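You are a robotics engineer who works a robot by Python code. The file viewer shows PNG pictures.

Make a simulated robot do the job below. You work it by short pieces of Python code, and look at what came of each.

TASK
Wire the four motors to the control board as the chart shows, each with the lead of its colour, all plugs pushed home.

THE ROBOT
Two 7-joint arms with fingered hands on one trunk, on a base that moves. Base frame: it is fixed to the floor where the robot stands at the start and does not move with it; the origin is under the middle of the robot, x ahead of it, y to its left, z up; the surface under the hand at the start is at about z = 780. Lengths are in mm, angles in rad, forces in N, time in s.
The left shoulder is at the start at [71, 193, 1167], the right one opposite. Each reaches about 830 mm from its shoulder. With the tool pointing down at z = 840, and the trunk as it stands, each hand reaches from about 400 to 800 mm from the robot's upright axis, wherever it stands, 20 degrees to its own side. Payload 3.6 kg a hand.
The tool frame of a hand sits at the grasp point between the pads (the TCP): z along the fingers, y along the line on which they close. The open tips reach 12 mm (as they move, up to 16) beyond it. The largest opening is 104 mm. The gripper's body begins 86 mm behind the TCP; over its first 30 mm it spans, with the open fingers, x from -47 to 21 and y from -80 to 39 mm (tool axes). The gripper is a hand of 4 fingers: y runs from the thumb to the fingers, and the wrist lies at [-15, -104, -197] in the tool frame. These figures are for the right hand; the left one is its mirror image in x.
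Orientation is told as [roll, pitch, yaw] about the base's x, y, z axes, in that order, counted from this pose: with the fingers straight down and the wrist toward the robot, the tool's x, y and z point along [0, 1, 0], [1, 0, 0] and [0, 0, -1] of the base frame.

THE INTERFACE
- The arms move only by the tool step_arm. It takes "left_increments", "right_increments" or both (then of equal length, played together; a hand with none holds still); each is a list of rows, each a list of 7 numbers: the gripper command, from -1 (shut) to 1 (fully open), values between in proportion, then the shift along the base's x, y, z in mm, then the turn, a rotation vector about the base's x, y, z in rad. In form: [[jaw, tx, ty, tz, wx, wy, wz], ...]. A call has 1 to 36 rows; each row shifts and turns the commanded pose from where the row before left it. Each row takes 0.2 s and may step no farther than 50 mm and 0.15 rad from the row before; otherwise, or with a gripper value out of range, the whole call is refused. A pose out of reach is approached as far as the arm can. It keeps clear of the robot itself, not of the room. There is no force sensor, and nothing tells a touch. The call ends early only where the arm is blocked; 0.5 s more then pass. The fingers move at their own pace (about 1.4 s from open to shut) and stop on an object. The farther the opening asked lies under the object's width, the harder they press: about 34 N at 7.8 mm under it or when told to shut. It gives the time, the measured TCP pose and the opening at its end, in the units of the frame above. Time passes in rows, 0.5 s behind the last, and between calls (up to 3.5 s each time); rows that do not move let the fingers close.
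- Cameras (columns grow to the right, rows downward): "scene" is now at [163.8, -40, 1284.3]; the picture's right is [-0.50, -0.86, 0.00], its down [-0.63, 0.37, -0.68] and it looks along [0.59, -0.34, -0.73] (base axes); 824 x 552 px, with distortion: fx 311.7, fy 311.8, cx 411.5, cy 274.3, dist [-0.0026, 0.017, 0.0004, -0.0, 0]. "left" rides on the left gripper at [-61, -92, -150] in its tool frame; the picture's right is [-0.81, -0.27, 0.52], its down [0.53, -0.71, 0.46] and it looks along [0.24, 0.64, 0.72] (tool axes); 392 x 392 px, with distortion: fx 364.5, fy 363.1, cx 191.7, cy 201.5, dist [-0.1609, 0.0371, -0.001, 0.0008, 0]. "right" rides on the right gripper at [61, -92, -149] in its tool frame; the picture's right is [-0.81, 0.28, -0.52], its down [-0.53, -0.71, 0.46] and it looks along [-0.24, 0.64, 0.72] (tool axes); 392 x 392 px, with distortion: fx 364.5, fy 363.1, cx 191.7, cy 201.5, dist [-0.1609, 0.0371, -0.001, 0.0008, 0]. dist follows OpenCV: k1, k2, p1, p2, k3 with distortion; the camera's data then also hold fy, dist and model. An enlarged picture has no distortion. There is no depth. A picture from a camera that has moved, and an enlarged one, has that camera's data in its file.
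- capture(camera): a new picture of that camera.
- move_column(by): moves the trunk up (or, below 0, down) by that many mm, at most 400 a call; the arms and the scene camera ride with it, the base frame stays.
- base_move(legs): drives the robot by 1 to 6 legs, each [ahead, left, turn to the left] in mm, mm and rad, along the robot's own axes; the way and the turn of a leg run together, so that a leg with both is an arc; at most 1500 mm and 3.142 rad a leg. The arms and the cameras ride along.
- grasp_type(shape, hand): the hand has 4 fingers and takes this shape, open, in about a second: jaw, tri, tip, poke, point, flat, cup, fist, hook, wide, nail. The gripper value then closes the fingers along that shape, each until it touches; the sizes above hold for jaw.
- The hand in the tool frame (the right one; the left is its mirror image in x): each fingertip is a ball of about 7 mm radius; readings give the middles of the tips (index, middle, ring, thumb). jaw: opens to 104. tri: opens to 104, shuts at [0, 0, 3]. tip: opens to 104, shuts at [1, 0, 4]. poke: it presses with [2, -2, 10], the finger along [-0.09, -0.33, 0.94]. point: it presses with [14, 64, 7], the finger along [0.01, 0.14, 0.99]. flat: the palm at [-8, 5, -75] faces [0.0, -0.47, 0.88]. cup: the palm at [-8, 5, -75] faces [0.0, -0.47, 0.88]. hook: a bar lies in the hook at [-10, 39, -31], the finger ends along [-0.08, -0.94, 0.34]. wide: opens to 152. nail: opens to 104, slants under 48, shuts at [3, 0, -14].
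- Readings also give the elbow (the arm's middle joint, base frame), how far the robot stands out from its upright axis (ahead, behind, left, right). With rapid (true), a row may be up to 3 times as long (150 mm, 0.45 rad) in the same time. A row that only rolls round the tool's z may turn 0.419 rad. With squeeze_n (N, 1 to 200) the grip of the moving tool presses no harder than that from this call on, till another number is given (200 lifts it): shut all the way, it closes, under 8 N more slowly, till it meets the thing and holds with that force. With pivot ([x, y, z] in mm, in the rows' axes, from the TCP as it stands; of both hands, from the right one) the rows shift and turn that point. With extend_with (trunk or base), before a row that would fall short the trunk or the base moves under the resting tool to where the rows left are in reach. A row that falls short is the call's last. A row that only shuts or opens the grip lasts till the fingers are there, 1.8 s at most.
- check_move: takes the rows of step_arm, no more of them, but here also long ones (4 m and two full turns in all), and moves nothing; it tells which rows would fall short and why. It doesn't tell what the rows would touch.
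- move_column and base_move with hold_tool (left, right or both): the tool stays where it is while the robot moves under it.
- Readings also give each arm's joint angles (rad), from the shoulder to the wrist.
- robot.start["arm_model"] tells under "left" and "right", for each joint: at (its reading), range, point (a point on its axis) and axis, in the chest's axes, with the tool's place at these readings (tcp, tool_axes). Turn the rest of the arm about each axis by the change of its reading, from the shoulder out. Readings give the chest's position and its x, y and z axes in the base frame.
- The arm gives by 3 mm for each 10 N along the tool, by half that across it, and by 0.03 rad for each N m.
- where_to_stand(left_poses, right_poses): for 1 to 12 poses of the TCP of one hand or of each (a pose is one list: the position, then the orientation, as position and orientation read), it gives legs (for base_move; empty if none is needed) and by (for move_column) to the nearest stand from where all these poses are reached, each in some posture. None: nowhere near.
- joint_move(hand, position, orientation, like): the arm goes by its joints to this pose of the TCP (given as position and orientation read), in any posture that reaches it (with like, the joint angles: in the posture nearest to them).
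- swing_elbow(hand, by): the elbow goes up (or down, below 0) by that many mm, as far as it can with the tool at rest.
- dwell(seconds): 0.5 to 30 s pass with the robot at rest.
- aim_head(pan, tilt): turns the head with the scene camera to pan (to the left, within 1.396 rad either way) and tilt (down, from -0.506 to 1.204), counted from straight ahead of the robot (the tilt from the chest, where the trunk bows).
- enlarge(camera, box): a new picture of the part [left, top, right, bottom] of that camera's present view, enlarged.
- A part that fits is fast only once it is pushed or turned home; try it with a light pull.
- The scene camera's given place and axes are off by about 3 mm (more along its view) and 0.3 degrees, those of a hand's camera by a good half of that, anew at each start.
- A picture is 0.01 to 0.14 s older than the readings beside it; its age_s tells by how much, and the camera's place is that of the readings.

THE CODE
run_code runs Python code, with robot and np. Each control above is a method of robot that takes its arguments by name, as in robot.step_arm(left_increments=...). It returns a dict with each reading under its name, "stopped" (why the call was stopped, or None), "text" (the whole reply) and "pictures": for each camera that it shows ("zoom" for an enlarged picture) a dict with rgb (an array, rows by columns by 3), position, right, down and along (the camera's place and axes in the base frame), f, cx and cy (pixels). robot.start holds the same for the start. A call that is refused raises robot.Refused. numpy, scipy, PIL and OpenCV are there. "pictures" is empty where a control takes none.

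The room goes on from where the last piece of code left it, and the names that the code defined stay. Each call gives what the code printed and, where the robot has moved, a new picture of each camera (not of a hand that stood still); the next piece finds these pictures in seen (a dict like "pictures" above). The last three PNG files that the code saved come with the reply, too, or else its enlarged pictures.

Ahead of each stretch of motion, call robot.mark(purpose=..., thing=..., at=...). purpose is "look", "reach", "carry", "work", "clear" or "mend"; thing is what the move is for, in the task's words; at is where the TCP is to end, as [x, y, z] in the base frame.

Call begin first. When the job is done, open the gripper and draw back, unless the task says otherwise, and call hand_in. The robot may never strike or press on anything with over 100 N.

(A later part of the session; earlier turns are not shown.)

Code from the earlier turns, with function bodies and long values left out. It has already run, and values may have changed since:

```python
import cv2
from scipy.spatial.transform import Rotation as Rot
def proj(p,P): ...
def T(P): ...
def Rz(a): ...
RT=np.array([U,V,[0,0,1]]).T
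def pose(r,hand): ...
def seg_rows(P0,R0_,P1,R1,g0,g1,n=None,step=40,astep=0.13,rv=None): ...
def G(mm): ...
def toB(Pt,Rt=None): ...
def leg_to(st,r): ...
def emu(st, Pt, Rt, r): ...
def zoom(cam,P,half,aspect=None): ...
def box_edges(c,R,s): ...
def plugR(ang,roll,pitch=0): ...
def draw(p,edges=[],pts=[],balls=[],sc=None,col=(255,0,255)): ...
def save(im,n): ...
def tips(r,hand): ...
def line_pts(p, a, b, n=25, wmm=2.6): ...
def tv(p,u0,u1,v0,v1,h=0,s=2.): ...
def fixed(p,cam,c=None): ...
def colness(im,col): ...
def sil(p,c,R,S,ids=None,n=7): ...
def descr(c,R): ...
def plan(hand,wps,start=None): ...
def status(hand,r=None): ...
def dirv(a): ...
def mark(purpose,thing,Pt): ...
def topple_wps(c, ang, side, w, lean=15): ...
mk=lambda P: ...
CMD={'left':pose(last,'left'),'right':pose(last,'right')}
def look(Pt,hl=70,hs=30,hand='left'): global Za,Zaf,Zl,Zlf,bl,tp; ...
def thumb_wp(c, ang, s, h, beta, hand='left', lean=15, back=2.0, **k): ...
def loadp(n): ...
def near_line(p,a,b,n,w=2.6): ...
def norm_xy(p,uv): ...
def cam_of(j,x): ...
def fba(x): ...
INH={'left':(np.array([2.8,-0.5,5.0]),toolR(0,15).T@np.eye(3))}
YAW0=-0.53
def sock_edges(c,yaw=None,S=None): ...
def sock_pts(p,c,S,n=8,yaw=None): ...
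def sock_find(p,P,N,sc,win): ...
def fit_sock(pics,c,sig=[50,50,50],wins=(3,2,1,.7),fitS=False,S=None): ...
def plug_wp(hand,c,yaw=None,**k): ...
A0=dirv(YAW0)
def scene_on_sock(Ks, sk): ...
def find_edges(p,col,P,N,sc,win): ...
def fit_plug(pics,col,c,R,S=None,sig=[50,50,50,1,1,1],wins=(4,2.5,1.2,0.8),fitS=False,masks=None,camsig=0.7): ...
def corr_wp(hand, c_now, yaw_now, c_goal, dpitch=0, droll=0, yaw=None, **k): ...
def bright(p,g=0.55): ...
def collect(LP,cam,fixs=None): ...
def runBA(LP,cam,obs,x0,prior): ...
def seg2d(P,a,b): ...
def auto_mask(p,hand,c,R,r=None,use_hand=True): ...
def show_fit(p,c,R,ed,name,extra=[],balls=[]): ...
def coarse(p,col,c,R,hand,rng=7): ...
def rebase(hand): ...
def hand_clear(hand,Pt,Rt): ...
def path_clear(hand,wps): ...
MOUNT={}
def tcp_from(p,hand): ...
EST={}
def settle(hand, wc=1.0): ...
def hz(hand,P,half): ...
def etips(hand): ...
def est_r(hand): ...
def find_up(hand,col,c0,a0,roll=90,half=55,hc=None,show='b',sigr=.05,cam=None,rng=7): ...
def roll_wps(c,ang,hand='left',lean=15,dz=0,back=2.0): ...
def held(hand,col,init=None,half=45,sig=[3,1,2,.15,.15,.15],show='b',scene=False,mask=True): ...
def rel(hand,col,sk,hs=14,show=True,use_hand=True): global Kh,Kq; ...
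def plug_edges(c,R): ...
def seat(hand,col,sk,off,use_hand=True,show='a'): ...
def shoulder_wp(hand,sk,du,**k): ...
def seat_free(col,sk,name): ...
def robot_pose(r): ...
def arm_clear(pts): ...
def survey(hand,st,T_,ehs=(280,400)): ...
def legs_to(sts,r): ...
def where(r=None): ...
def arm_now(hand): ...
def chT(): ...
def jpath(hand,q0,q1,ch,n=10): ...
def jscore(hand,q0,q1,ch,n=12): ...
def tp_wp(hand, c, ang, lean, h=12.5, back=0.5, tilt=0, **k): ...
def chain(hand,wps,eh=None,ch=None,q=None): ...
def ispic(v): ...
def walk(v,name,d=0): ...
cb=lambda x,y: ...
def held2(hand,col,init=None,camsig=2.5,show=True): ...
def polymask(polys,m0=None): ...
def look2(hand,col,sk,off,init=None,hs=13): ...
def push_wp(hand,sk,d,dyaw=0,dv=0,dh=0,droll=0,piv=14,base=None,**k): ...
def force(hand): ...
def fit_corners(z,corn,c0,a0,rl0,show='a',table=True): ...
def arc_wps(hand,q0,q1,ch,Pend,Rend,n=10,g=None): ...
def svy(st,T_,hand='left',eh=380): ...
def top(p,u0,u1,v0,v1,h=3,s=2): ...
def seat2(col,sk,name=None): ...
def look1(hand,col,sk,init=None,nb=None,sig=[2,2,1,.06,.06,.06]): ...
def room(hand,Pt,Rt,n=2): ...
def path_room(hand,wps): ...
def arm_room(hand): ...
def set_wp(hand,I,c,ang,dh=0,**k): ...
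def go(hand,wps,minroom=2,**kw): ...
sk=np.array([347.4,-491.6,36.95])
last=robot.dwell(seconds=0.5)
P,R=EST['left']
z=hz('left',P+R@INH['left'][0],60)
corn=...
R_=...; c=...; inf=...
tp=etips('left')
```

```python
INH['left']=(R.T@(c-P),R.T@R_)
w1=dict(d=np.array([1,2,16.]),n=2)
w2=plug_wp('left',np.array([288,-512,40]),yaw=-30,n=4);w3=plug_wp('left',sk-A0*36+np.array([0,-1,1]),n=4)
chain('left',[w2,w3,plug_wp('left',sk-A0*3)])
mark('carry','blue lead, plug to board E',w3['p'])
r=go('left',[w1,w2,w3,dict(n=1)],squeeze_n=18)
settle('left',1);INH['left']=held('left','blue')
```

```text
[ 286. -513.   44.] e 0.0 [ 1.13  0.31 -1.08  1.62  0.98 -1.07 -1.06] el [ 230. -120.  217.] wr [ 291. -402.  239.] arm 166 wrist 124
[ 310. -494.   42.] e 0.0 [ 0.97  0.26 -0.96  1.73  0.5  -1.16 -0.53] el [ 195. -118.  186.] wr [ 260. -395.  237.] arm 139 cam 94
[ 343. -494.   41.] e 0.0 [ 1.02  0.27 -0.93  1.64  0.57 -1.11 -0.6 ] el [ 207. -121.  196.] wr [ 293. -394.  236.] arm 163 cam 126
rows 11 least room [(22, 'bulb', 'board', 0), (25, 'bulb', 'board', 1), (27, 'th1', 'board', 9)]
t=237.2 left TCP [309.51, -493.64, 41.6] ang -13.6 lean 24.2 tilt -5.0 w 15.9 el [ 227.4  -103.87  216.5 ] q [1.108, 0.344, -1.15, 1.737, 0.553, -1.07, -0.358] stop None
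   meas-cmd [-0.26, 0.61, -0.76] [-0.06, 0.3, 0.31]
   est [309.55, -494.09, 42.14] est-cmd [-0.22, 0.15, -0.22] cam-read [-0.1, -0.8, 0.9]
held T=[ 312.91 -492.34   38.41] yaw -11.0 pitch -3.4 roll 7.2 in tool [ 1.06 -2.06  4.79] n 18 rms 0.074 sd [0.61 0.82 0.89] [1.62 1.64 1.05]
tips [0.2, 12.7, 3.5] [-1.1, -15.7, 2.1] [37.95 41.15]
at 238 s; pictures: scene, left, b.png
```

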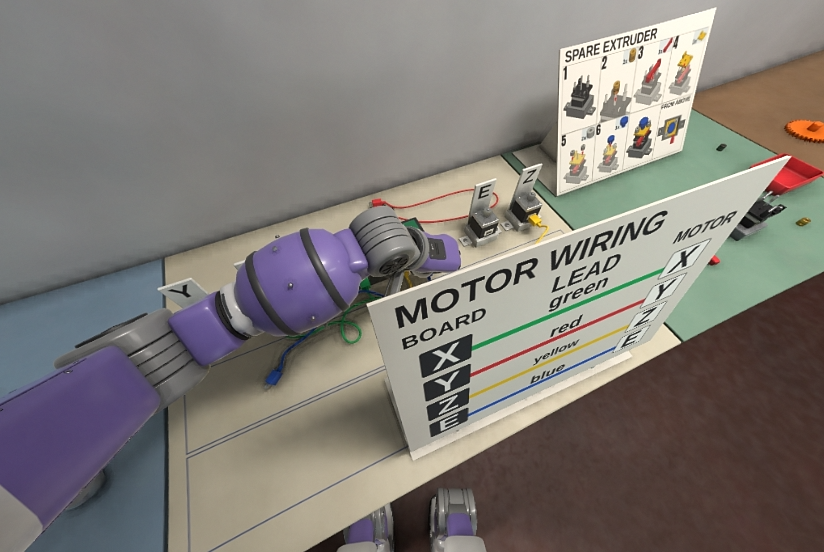

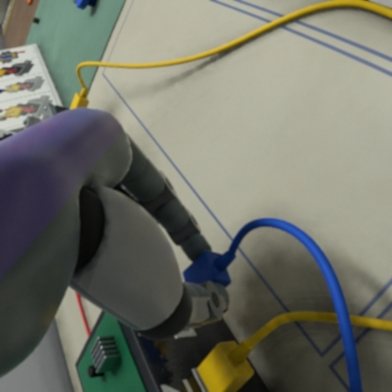

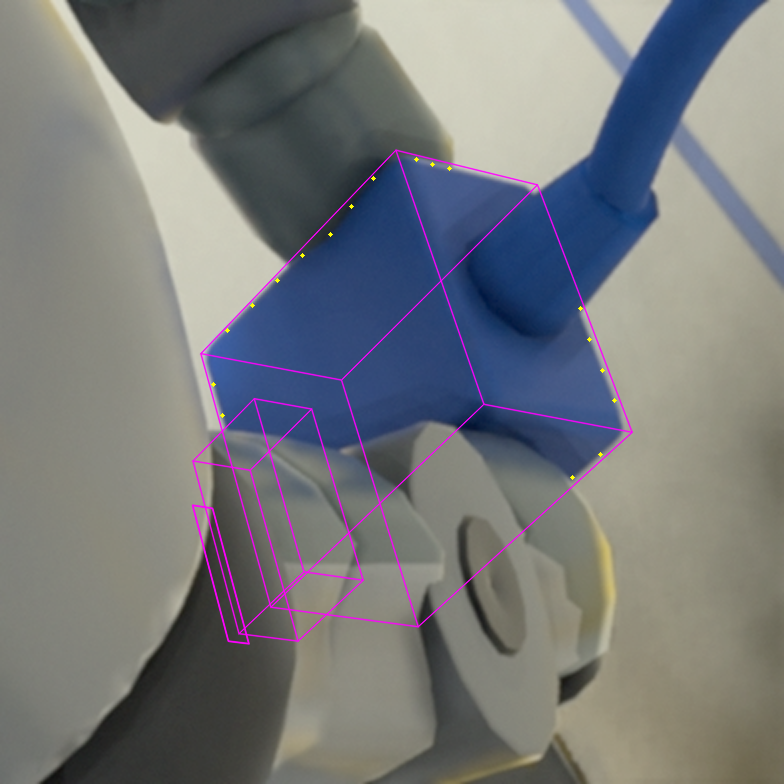

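```python
w=plug_wp('left',sk-A0*29,n=3)
mark('carry','blue lead, plug to board E',w['p'])
r=go('left',[dict(g=G(7),n=1),w,dict(n=2)],squeeze_n=27)
settle('left',1);INH['left']=look1('left','blue',sk,nb=None)
```

```text
rows 6 least room [(24, 'c2', 'board', 3), (24, 'c2', 'board', 4), (24, 'c2', 'board', 5)]
t=238.9 left TCP [315.69, -493.13, 40.9] ang -0.7 lean 21.4 tilt 1.9 w 13.1 el [211.98 -95.71 200.2 ] q [1.019, 0.353, -1.07, 1.758, 0.456, -1.016, -0.197] stop None
   meas-cmd [0.04, 0.03, -0.22] [0.32, -0.32, -0.07]
   est [315.9, -493.02, 41.36] est-cmd [0.26, 0.14, 0.24] cam-read [0.7, 0.4, 1.2]
hand  T=[ 318.65 -491.74   37.18] yaw -0.8 pitch -0.8 roll 1.2 c-sk [-28.75  -0.14   0.23] at socket height [-28.54  -0.33   0.  ] in tool [ 1.02 -1.5   4.84] rms 0.115 [-1.1, 12.6, 3.2] [-1.2, -13.8, 1.7]
F about [0. 0. 0.]
at 239 s; pictures: scene, left, a.png, b.png
```

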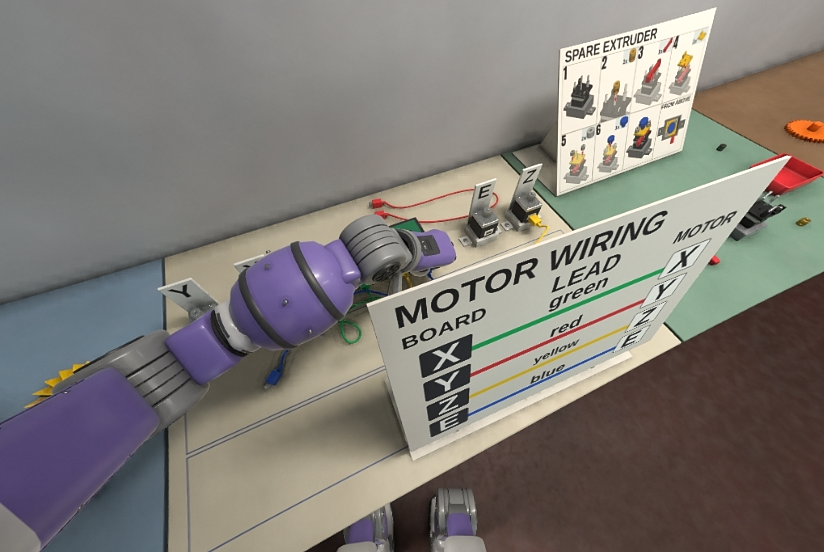

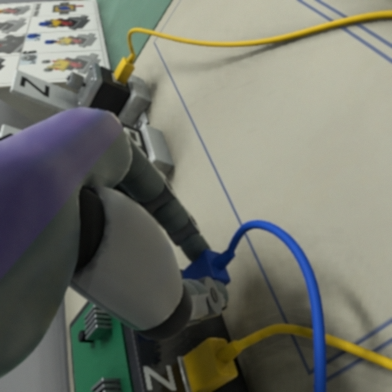

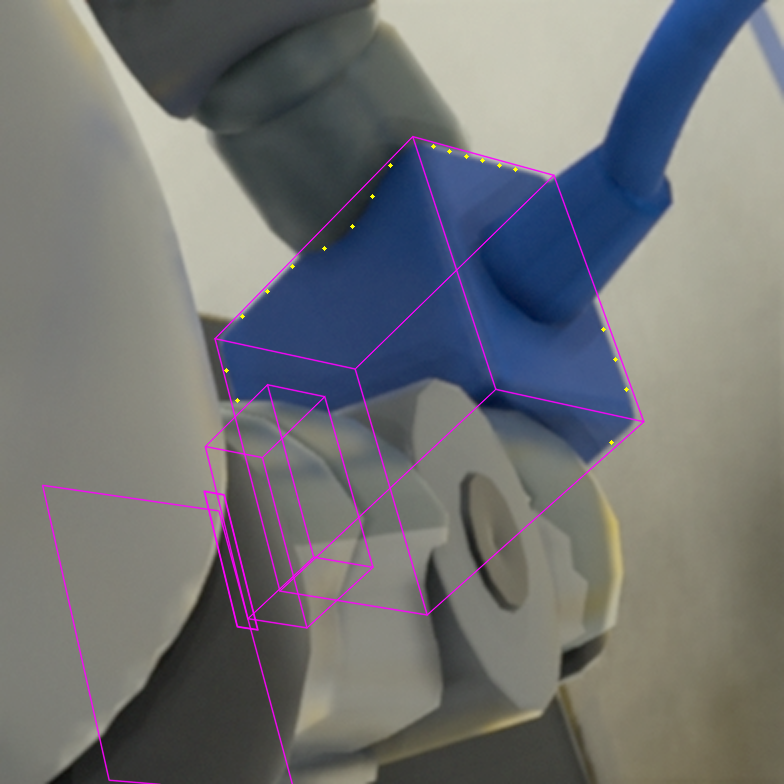

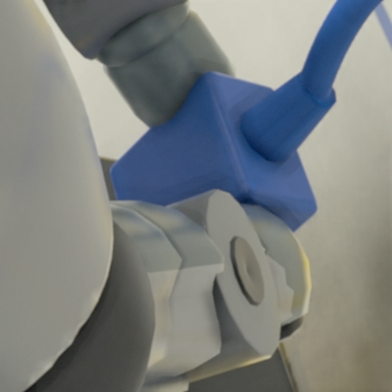

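```python
P,R=EST['left'];c=P+R@INH['left'][0];Rp=R@INH['left'][1];zh=hz('left',c,40)
for uh in (False,True):
    c1,R1,S,i1=fit_plug([zh],'blue',c,Rp,sig=[3,3,3,.06,.06,.06],wins=(1.2,.7,.5),masks=[auto_mask(zh,'left',c,Rp,est_r('left'),uh)]);print(descr(c1,R1),i1['n'],'%.3f'%i1['rms'],R.T@(c1-P),i1['sd'][:3])
bZ=np.array([347.6,-451.4,36.95]);cy=toB(bZ-A0*11.8);zy=hz('left',cy,45)
for sg in ([5,5,.01,.03,.03,.05],[5,5,5,.03,.03,.05]):
    c2,R2,S,i2=fit_plug([zy],'yellow',cy,RT@plugR(YAW0,0),sig=sg,wins=(2.5,2,1.2,.7,.5),masks=[auto_mask(zy,'left',cy,RT@plugR(YAW0,0),None,False)]);print('yellow',descr(c2,R2),T(c2)-T(cy),i2['n'],'%.3f'%i2['rms'],i2['sd'][:3])
try:
    s_=T(fit_sock([zy],toB(bZ+[0,0,.25]),sig=[50,50,.001],wins=(2,1,.7)));print('sock',s_-bZ)
except Exception as e: print(e);s_=bZ
show_fit(zy,c2,R2,i2['edges'][0],'a',extra=sock_edges(toB(s_)))
```

```text
T=[ 318.63 -491.72   37.18] yaw -0.8 pitch -0.9 roll 1.2 19 0.117 [ 1.01 -1.52  4.82] [0.86 1.04 1.1 ]
T=[ 318.67 -491.75   37.21] yaw -0.4 pitch -0.8 roll 0.9 6 0.012 [ 1.06 -1.49  4.82] [1.43 1.79 1.96]
yellow T=[ 335.28 -451.14   36.95] yaw 2.3 pitch -2.4 roll 0.1 [-0.52  0.16  0.  ] 30 0.160 [0.12 0.08 0.01]
yellow T=[ 331.95 -449.65   40.1 ] yaw -0.6 pitch -0.6 roll -0.2 [-3.85  1.64  3.15] 29 0.086 [0.57 0.32 0.57]
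sock [ 347.59 -451.36   37.2 ] S [21.  14.4] n 10 rms 0.082 sd [0.06 0.08 0.  ]
sock [-0.01  0.04  0.25]
at 239 s; pictures: a.png
```

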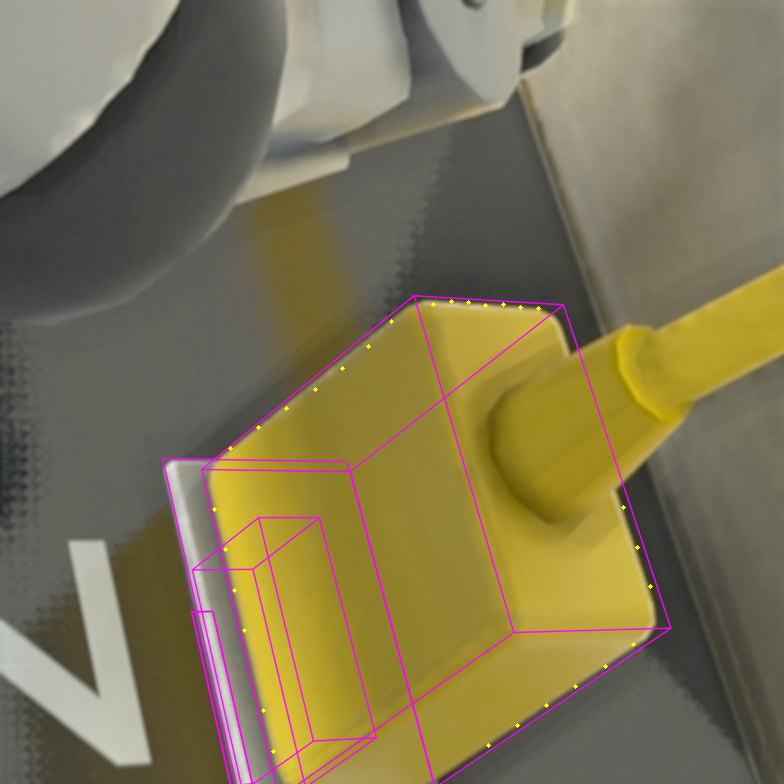

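```python
def centred(hand,I,k=0.75):
    P,R=EST[hand];ci,Ri=I;o=MOUNT[hand][0];d=(ci-o)/np.linalg.norm(ci-o);ft=np.array(last[hand+'_fingertips']);ym=(ft[0][1]+ft[3][1])/2+0.2
    c2=ci+d*k*(ym-ci[1])/d[1];e=Rot.from_matrix(RT.T@R@Ri).as_euler('ZYX',degrees=True)
    print('centred',c2,T(P+R@c2),e);return T(P+R@c2),e
cn,e=centred('left',INH['left'])
w0=corr_wp('left',cn,e[0],sk-A0*23,dpitch=e[1],droll=e[2],n=2)
w1=push_wp('left',sk,9,dyaw=-2,base=w0,n=4)
mark('work','blue plug into board E',w1['p'])
r=go('left',[w0,dict(n=1),w1,dict(n=1)],minroom=-5,squeeze_n=27)
settle('left',0);I=look1('left','blue',sk)
```

```text
centred [ 1.59 -0.68  6.25] [ 319.67 -492.63   36.09] [-0.8  -0.83  1.18]
rows 8 least room [(10, 'th1', 'board', 6), (10, 'th1', 'board', 7), (13, 'th1', 'board', 5)]
t=240.6 left TCP [326.38, -492.55, 44.0] ang -1.9 lean 20.3 tilt 3.4 w 13.2 el [217.13 -91.17 206.6 ] q [1.042, 0.379, -1.059, 1.726, 0.552, -0.96, -0.26] stop None
   meas-cmd [-3.33, -1.22, 1.72] [-0.06, 0.2, -0.03]
   est [325.8, -491.82, 43.95] est-cmd [-3.92, -0.49, 1.68] cam-read [-1.2, 1.5, -0.1]
hand  T=[ 327.65 -490.68   39.34] yaw -1.5 pitch 0.9 roll -0.5 c-sk [-19.75   0.92   2.39] at socket height [-17.65  -1.16   0.  ] in tool [ 0.1  -1.51  4.87] rms 0.126 [-2.1, 13.2, 4.8] [-2.3, -14.0, 2.2]
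F about [-23.  -4.   2.]
at 241 s; pictures: scene, left, a.png, b.png
```

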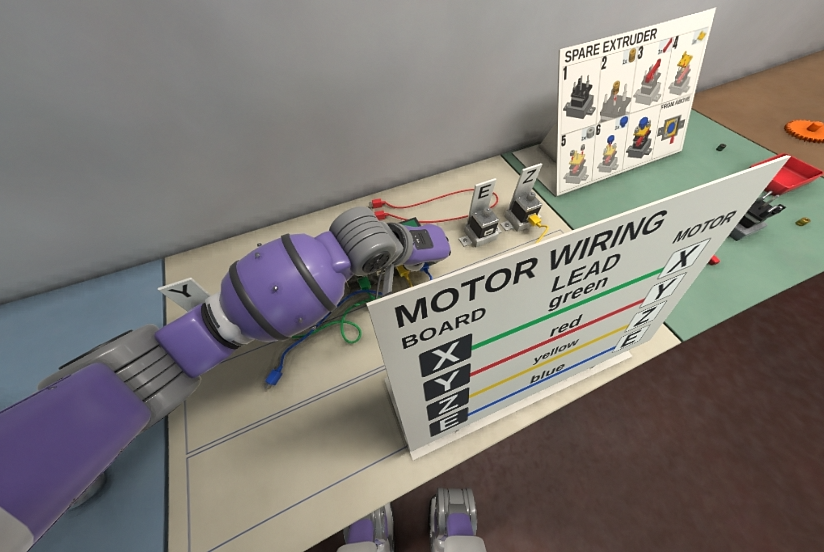

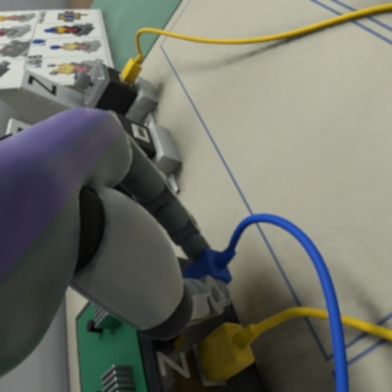

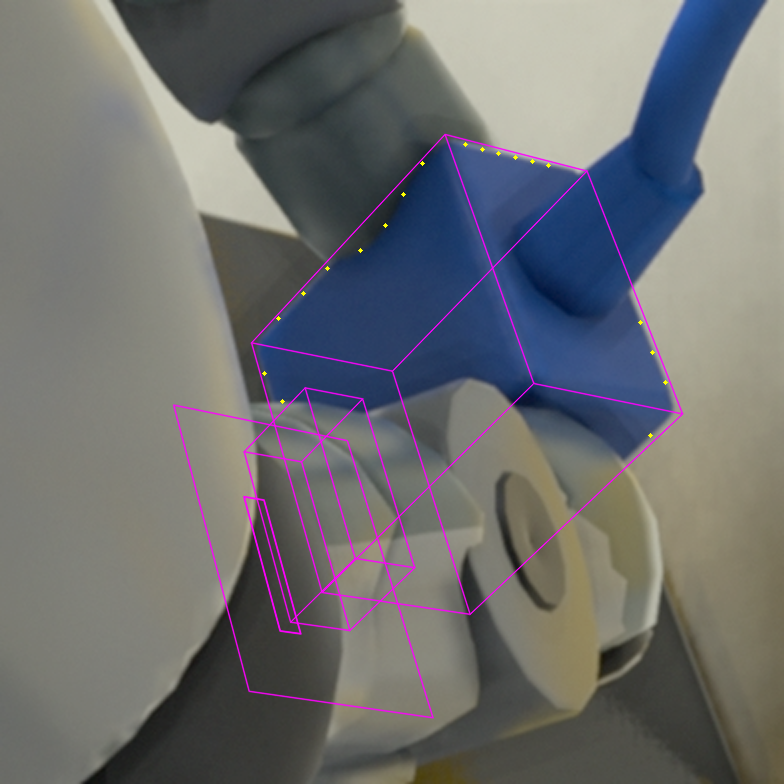

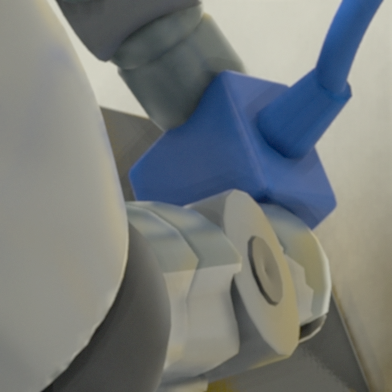

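```python
I=look1('left','blue',sk,init=I,nb=np.array([347.6,-451.4,37.2]))
cn,e=centred('left',I,1.0)
zs=zoom('scene',toB(sk-A0*15),22);save(bright(zs,.7),'c')
print(T(CMD['left'][0]))
```

```text
sock [ 347.28 -451.91   37.2 ] S [21.  14.4] n 19 rms 0.025 sd [0.05 0.04 0.  ]
hand  T=[ 327.71 -490.74   39.26] yaw -1.5 pitch 1.1 roll -0.6 c-sk [-19.37   1.37   2.31] at socket height [-17.34  -0.64  -0.  ] in tool [ 0.13 -1.46  4.97] rms 0.121 [-2.1, 13.2, 4.8] [-2.3, -14.0, 2.2]
F about [-23.  -4.   2.]
centred [ 0.98 -0.2   7.12] [ 329.18 -492.19   37.62] [-1.54  1.05 -0.62]
[ 329.71 -491.32   42.28]
at 241 s; pictures: a.png, b.png, c.png
```

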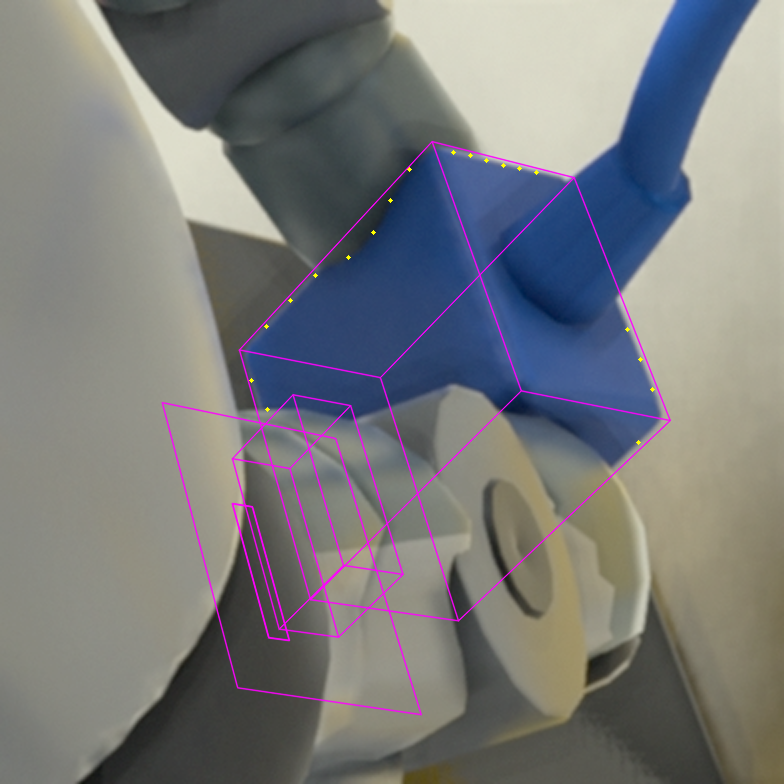

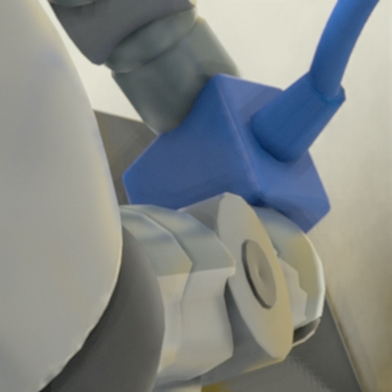

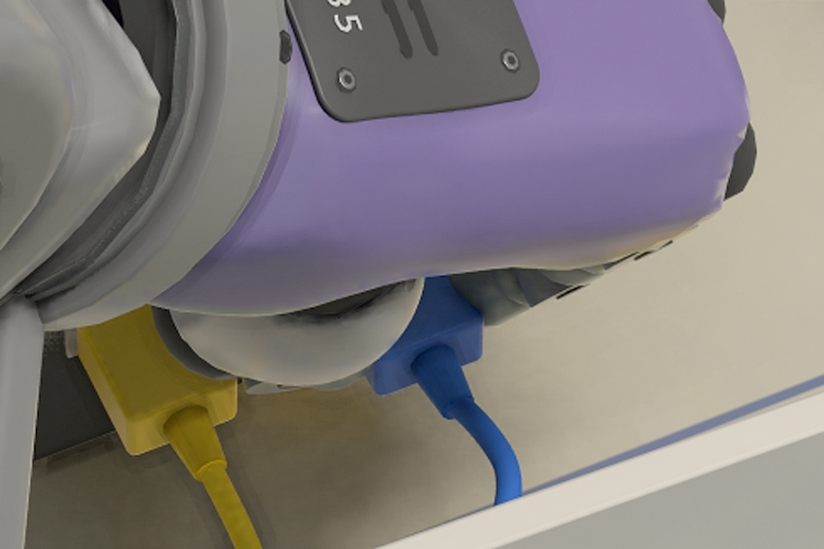

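```python
zs=fixed(zoom('scene',toB(sk-A0*22+np.array([0,18,0])),16),'scene')
def rear_fit(z,col,c0,yaw,pitch=0,roll=0):
    c=toB(c0);Rp=RT@plugR(yaw,roll,pitch);c=coarse(z,col,c,Rp,'left',4)
    keep=[proj(z,c+Rp@np.array([-10.5,s*9,-3]))[0] for s in (-1,1)];sc=z['f']/((c-z['position'])@z['along'])
    m0=auto_mask(z,'left',c,Rp,None,False)
    m=lambda P:m0(P)|(np.min([np.linalg.norm(P-k,axis=1) for k in keep],axis=0)>6*sc)
    c,Rp,S,inf=fit_plug([z],col,c,Rp,sig=[5,5,.01,.005,.005,.005],wins=(2,1.2,.7),masks=[m]);print(col,descr(c,Rp),inf['n'],'%.3f'%inf['rms']);return c,Rp,inf
cyS,RyS,iy=rear_fit(zs,'yellow',np.array([347.6-11.8-1.6,-451.3+.6,36.95]),YAW0)
cbS,RbS,ib=rear_fit(zs,'blue',np.array([329.5-1.6,-492+.6,36.95]),-1.5,1.1,-.6)
show_fit(zs,cbS,RbS,np.r_[ib['edges'][0],iy['edges'][0]],'a',extra=plug_edges(cyS,RyS))
d=T(cbS)-T(cyS);print('blue-yellow at equal height',d,'-> depth',d[0]-11.8+0.37,'side',d[1]+40.2)
o=T(zs['position']);ds=(T(cbS)-o)/np.linalg.norm(T(cbS)-o);P,R=EST['left'];dh=RT.T@R@(I[0]-MOUNT['left'][0]);dh/=np.linalg.norm(dh);print(ds,dh)
```

```text
yellow T=[ 333.78 -450.79   36.95] yaw -0.5 pitch -0.0 roll -0.0 5 0.032
blue T=[ 327.41 -490.72   36.95] yaw -1.5 pitch 1.1 roll -0.6 11 0.082
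blue-yellow at equal height [ -6.37 -39.93   0.  ] -> depth -17.798074923786366 side 0.2676907936847357
[ 0.5  -0.27 -0.82] [ 0.56 -0.55 -0.62]
at 241 s; pictures: a.png
```

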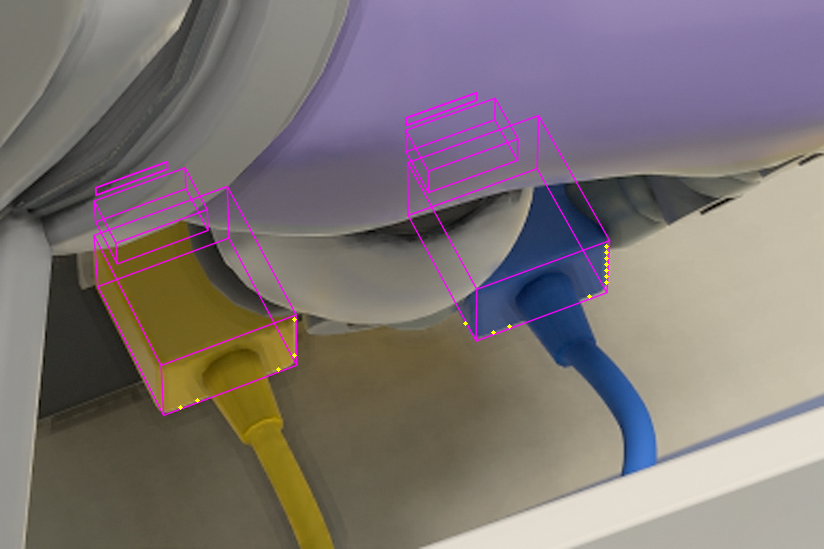

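```python
w=push_wp('left',sk,2.5,dyaw=-1.5,dv=-0.6,dh=-2.0,n=3)
mark('work','blue plug into board E',w['p'])
r=go('left',[w,dict(n=1)],minroom=-5,squeeze_n=27)
settle('left',0);nbZ=np.array([347.6,-451.4,37.2]);I=look1('left','blue',sk,init=I,nb=nbZ);cn,e=centred('left',I,1.0)
```

```text
rows 4 least room [(7, 'th1', 'board', 2), (7, 'th1', 'board', 3), (8, 'th1', 'board', 1)]
t=241.8 left TCP [327.6, -491.54, 41.2] ang -3.5 lean 20.4 tilt 3.2 w 13.2 el [221.96 -87.76 207.4 ] q [1.054, 0.384, -1.068, 1.71, 0.59, -0.941, -0.298] stop None
   meas-cmd [-4.62, 0.31, 0.92] [0.11, 0.13, -0.08]
   est [327.87, -491.5, 41.28] est-cmd [-4.34, 0.35, 1.0] cam-read [0.6, 0.1, 0.2]
sock [ 346.72 -450.61   37.2 ] S [21.  14.4] n 19 rms 0.078 sd [0.05 0.04 0.  ]
hand  T=[ 329.03 -490.29   36.69] yaw -0.0 pitch -2.2 roll -2.0 c-sk [-17.49   0.52  -0.26] at socket height [-17.71   0.75   0.  ] in tool [-0.58 -1.57  4.59] rms 0.120 [-2.1, 13.2, 4.8] [-2.4, -13.8, 1.4]
F about [-26.   2.  -1.]
centred [ 0.4  -0.1   7.11] [ 330.7  -492.01   34.76] [-0.03 -2.19 -1.98]
at 242 s; pictures: scene, a.png, b.png
```

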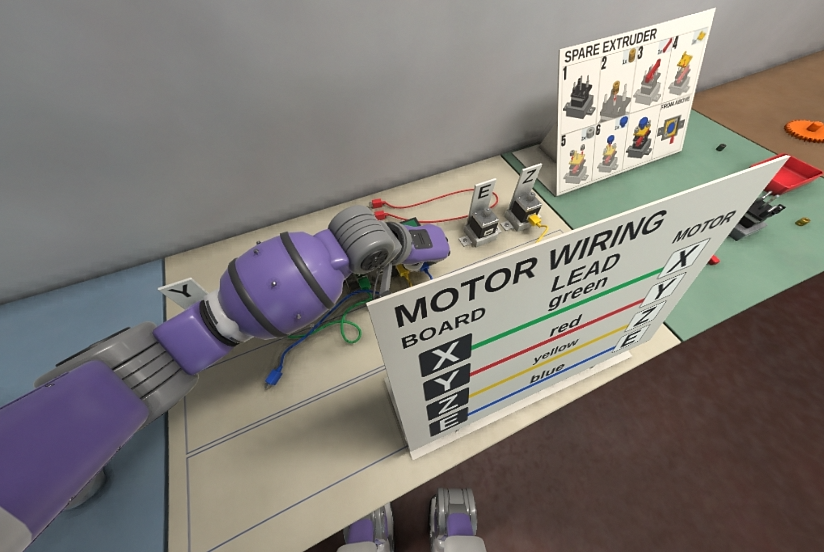

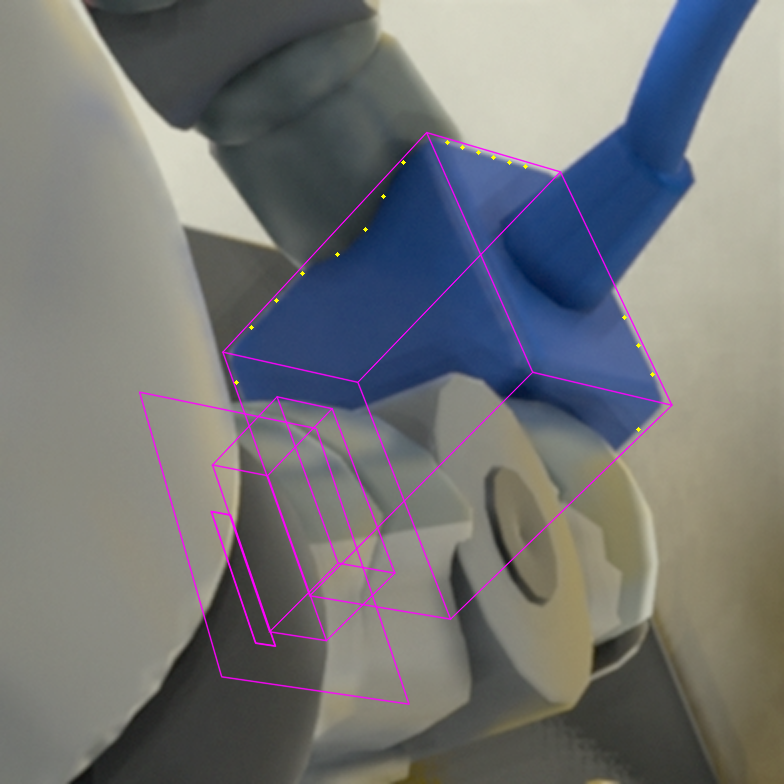

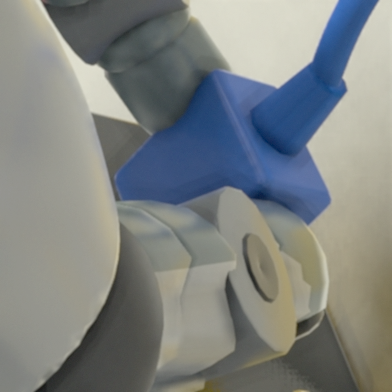

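```python
w=push_wp('left',sk,9.5,dyaw=-3,dv=0,dh=0,n=5)
mark('work','blue plug into board E',w['p'])
r=go('left',[w,dict(n=1)],minroom=-8,squeeze_n=27)
settle('left',0);I=look1('left','blue',sk,init=I,nb=nbZ);cn,e=centred('left',I,1.0)
```

```text
rows 6 least room [(-4, 'th1', 'board', 4), (-4, 'th1', 'board', 5), (-2, 'th1', 'board', 3)]
t=243.1 left TCP [329.8, -492.67, 42.2] ang -6.6 lean 20.0 tilt 3.5 w 13.2 el [228.29 -90.25 212.8 ] q [1.087, 0.394, -1.08, 1.674, 0.689, -0.904, -0.387] stop None
   meas-cmd [-11.9, -0.79, 1.92] [-0.11, 0.56, -0.31]
   est [330.09, -492.61, 43.39] est-cmd [-11.6, -0.73, 3.11] cam-read [0.6, 0.1, 2.4]
sock [ 346.7  -451.12   37.2 ] S [21.  14.4] n 18 rms 0.054 sd [0.05 0.04 0.  ]
hand  T=[ 329.49 -491.53   38.32] yaw 2.5 pitch -0.3 roll -4.0 c-sk [-17.01  -0.21   1.37] at socket height [-15.96  -1.49  -0.  ] in tool [-2.41 -1.3   4.44] rms 0.153 [-1.6, 13.1, 3.8] [-6.0, -13.9, 2.0]
F about [-70.  -7.  -0.]
centred [-1.69 -0.2   6.32] [ 330.63 -492.89   36.87] [ 2.5  -0.29 -4.04]
at 243 s; pictures: scene, left, a.png, b.png
```

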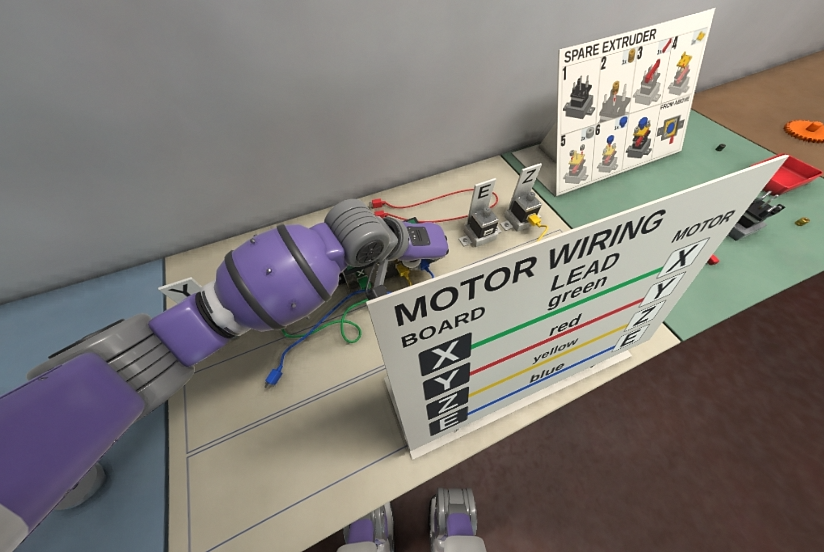

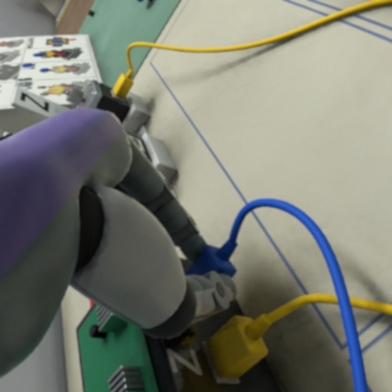

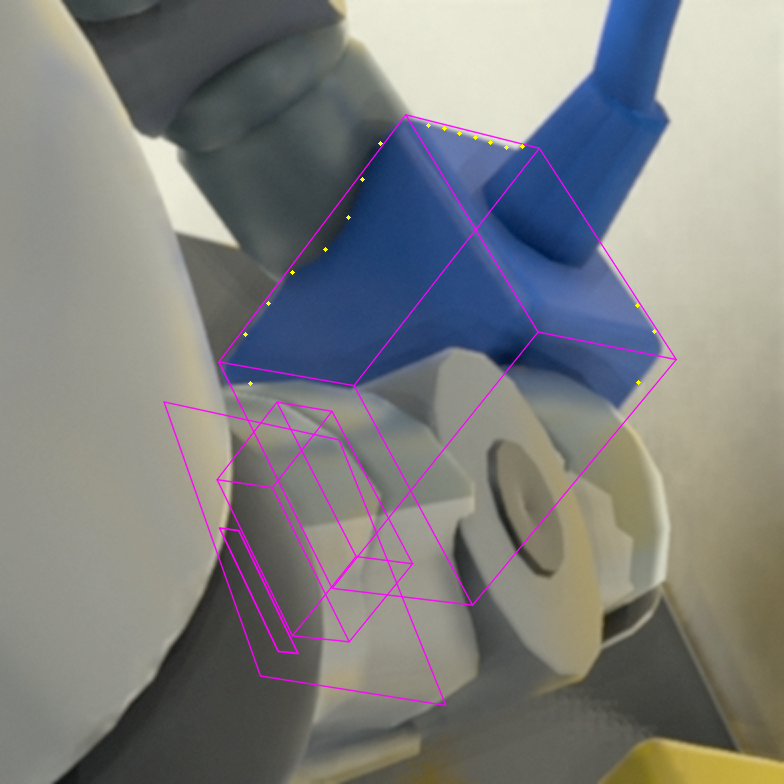

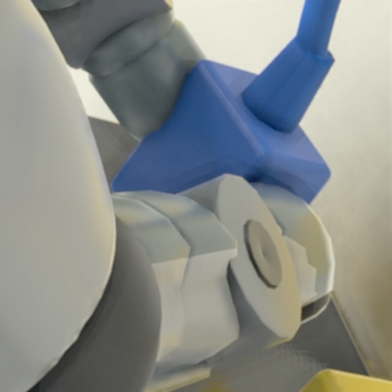

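```python
P,R=EST['left'];c=P+R@I[0];z=hz('left',c,40)
save(cv2.resize(bright(z,.5),None,fx=2,fy=2,interpolation=cv2.INTER_CUBIC),'b')
zs=fixed(zoom('scene',toB(sk-A0*22+np.array([0,18,0])),16),'scene');save(bright(zs,.6),'c')
print(last['text'])
```

```text
time_s: 243.1
left_position: [667.7, -408.1, 822.2]
left_orientation: [0.349, -0.061, -1.791]
left_grip_width: 13.2
left_shape: tip
left_fingertips: [[-1.6, 13.1, 3.8], [9.7, -1.2, -58.7], [24.4, -4.4, -66.6], [-6.0, -13.9, 2.0]]
left_joint angles: [1.087, 0.394, -1.08, 1.674, 0.689, -0.904, -0.387]
left_elbow: [599.6, 1.3, 992.8]
right_position: [197.6, -676.7, 1110.5]
right_orientation: [-0.002, -0.001, -1.216]
right_grip_width: 27.8
right_shape: tip
right_fingertips: [[-0.3, 20.5, 4.5], [-9.1, -4.6, -47.1], [-25.2, -6.5, -55.1], [-0.3, -20.1, 2.8]]
right_joint angles: [1.655, 2.559, -1.133, 2.424, 1.489, -1.045, 0.801]
right_elbow: [-83.7, -412.4, 1308.2]
left joints allow a turn about the tool's z of: [2.967, -1.745]
trunk travel left (down, up): [-449.0, 88.0]
robot x, y, heading: [242.4, -139.7, -0.457]
stands out: [531.0, 260.0, 361.0, 554.0]
chest position: [275.6, -159.4, 1225.9]
chest axes: [[0.8218, -0.4097, -0.3959], [0.4462, 0.8949, 0.0003], [0.3542, -0.1769, 0.9183]]
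head pan, tilt: [-0.052, 0.998]
at 243 s; pictures: b.png, c.png
```

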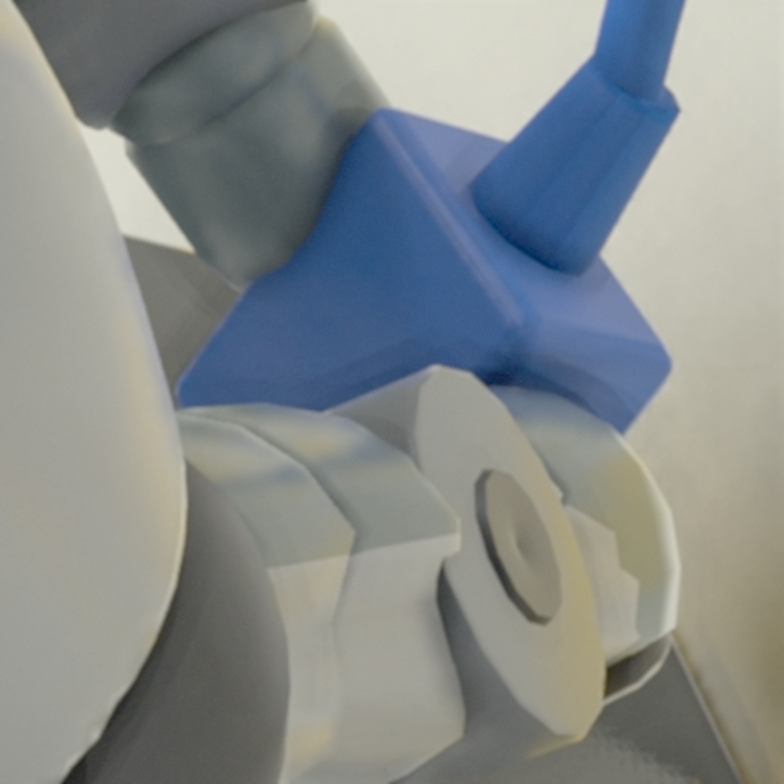

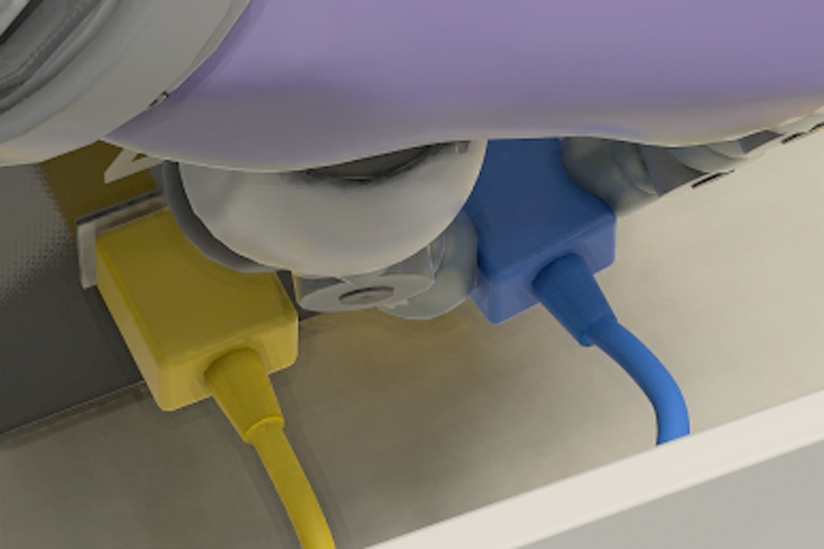

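```python
w=push_wp('left',sk,-5.5,dyaw=0,dv=1.6,dh=0.3,droll=3,n=4)
mark('mend','blue plug stuck askew in board E',w['p'])
r=go('left',[w,dict(n=1)],minroom=-8,squeeze_n=27)
settle('left',0);I=look1('left','blue',sk,init=I,nb=nbZ,sig=[2,2,1,.1,.1,.1]);cn,e=centred('left',I,1.0)
zs=fixed(zoom('scene',toB(sk-A0*22+np.array([0,18,0])),16),'scene');save(bright(zs,.6),'c')
```

```text
rows 5 least room [(-3, 'th1', 'board', 0), (-1, 'th1', 'board', 1), (0, 'th1', 'board', 2)]
t=244.6 left TCP [330.9, -490.27, 40.3] ang -7.3 lean 19.9 tilt 0.6 w 12.7 el [229.28 -92.57 218.5 ] q [1.103, 0.38, -1.091, 1.677, 0.67, -0.967, -0.367] stop None
   meas-cmd [-5.29, 0.13, -0.26] [-0.26, 0.32, 0.05]
   est [331.2, -490.04, 41.48] est-cmd [-4.99, 0.36, 0.92] cam-read [0.6, 0.5, 2.4]
sock [ 346.69 -450.98   37.2 ] S [21.  14.4] n 16 rms 0.031 sd [0.05 0.04 0.  ]
hand  T=[ 333.75 -489.36   36.99] yaw -5.0 pitch -1.6 roll 1.6 c-sk [-12.73   1.82   0.04] at socket height [-12.7    1.78  -0.  ] in tool [ 0.77 -1.07  5.04] rms 0.108 [-1.6, 13.1, 3.8] [-1.4, -13.6, 1.9]
F about [-30.   2.  -2.]
centred [ 1.47 -0.05  6.78] [ 334.85 -490.55   35.61] [-5.   -1.61  1.64]
at 245 s; pictures: scene, left, a.png, b.png, c.png
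```

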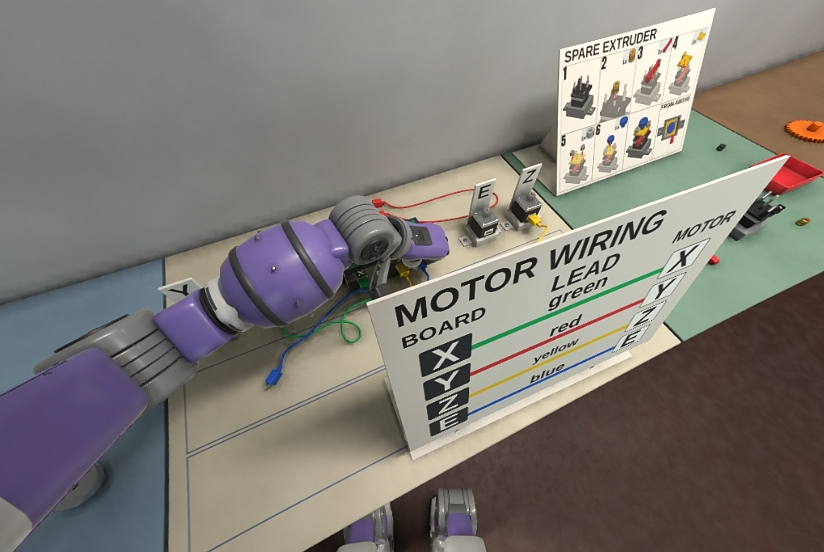

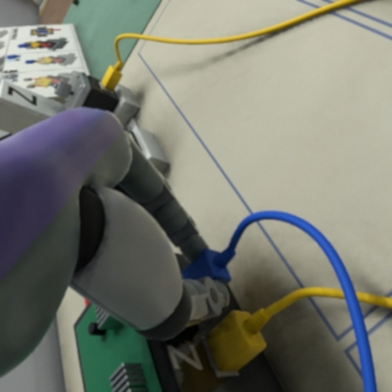

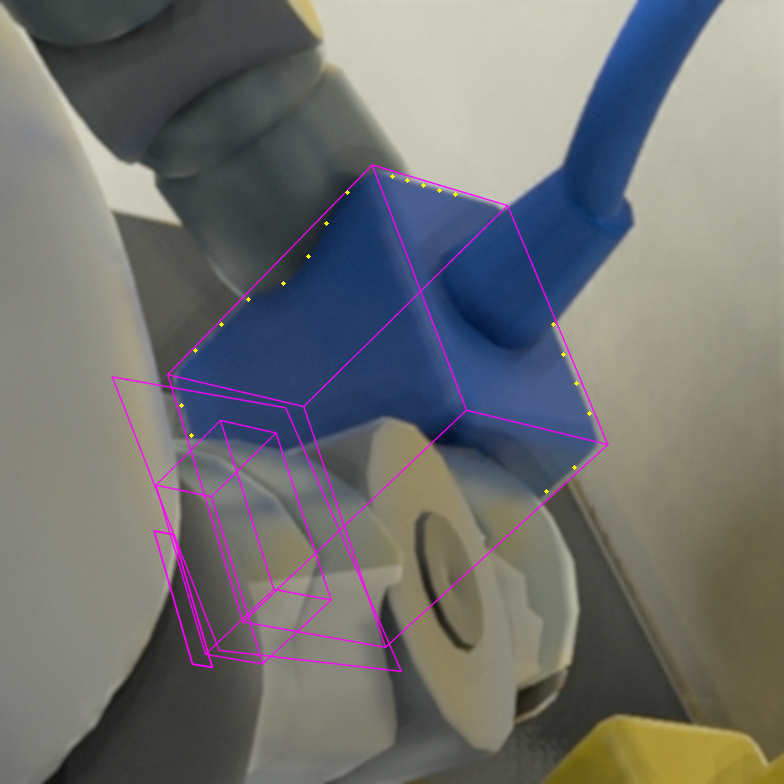

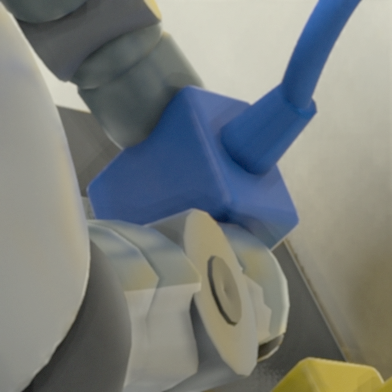

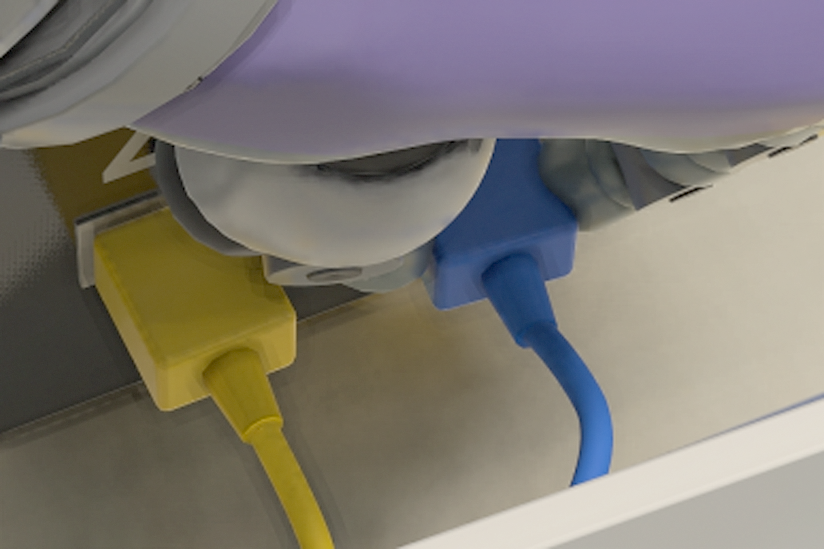

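```python
w=push_wp('left',sk,2.5,dyaw=3,dv=-1.0,dh=0.3,droll=-1,n=3)
mark('work','blue plug into board E',w['p'])
r=go('left',[w,dict(n=1)],minroom=-8,squeeze_n=27)
settle('left',0);I=look1('left','blue',sk,init=I,nb=nbZ,sig=[2,2,1,.1,.1,.1])
zs=fixed(zoom('scene',toB(sk-A0*22+np.array([0,18,0])),16),'scene')
cyS,RyS,iy=rear_fit(zs,'yellow',np.array([347.6-11.8-1.6,-451.3+.6,36.95]),YAW0)
cbS,RbS,ib=rear_fit(zs,'blue',np.array([335.5-1.6,-491.5+.6,36.95]),YAW0)
show_fit(zs,cbS,RbS,np.r_[ib['edges'][0],iy['edges'][0]],'c',extra=plug_edges(cyS,RyS));d=T(cbS)-T(cyS);print('depth',d[0]-11.8+0.37,'side',d[1]+40.2)
```

```text
rows 4 least room [(0, 'th1', 'board', 2), (0, 'th1', 'board', 3), (1, 'th1', 'board', 0)]
t=245.6 left TCP [332.91, -490.3, 43.0] ang -4.4 lean 20.0 tilt 1.2 w 12.7 el [228.12 -99.19 212.5 ] q [1.084, 0.372, -1.077, 1.684, 0.613, -0.972, -0.309] stop None
   meas-cmd [-5.72, 0.91, 2.16] [0.15, 0.29, -0.2]
   est [333.44, -490.93, 42.86] est-cmd [-5.2, 0.29, 2.02] cam-read [1.0, -1.2, -0.3]
sock [ 348.66 -451.73   37.2 ] S [21.  14.4] n 18 rms 0.028 sd [0.05 0.04 0.  ]
hand  T=[ 335.71 -489.96   38.15] yaw -4.7 pitch -1.7 roll 1.9 c-sk [-12.76   1.98   1.2 ] at socket height [-11.77   0.98  -0.  ] in tool [ 0.44 -1.27  5.15] rms 0.105 [-0.6, 12.2, 3.9] [0.4, -15.0, 1.5]
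F about [-30.   1.   2.]
yellow T=[ 333.86 -450.8    36.95] yaw -0.5 pitch 0.0 roll -0.0 10 0.058
blue T=[ 333.65 -489.18   36.95] yaw -0.6 pitch -0.0 roll 0.0 11 0.140
depth -11.646362971088417 side 1.8246353780561577
at 246 s; pictures: scene, a.png, b.png, c.png
```

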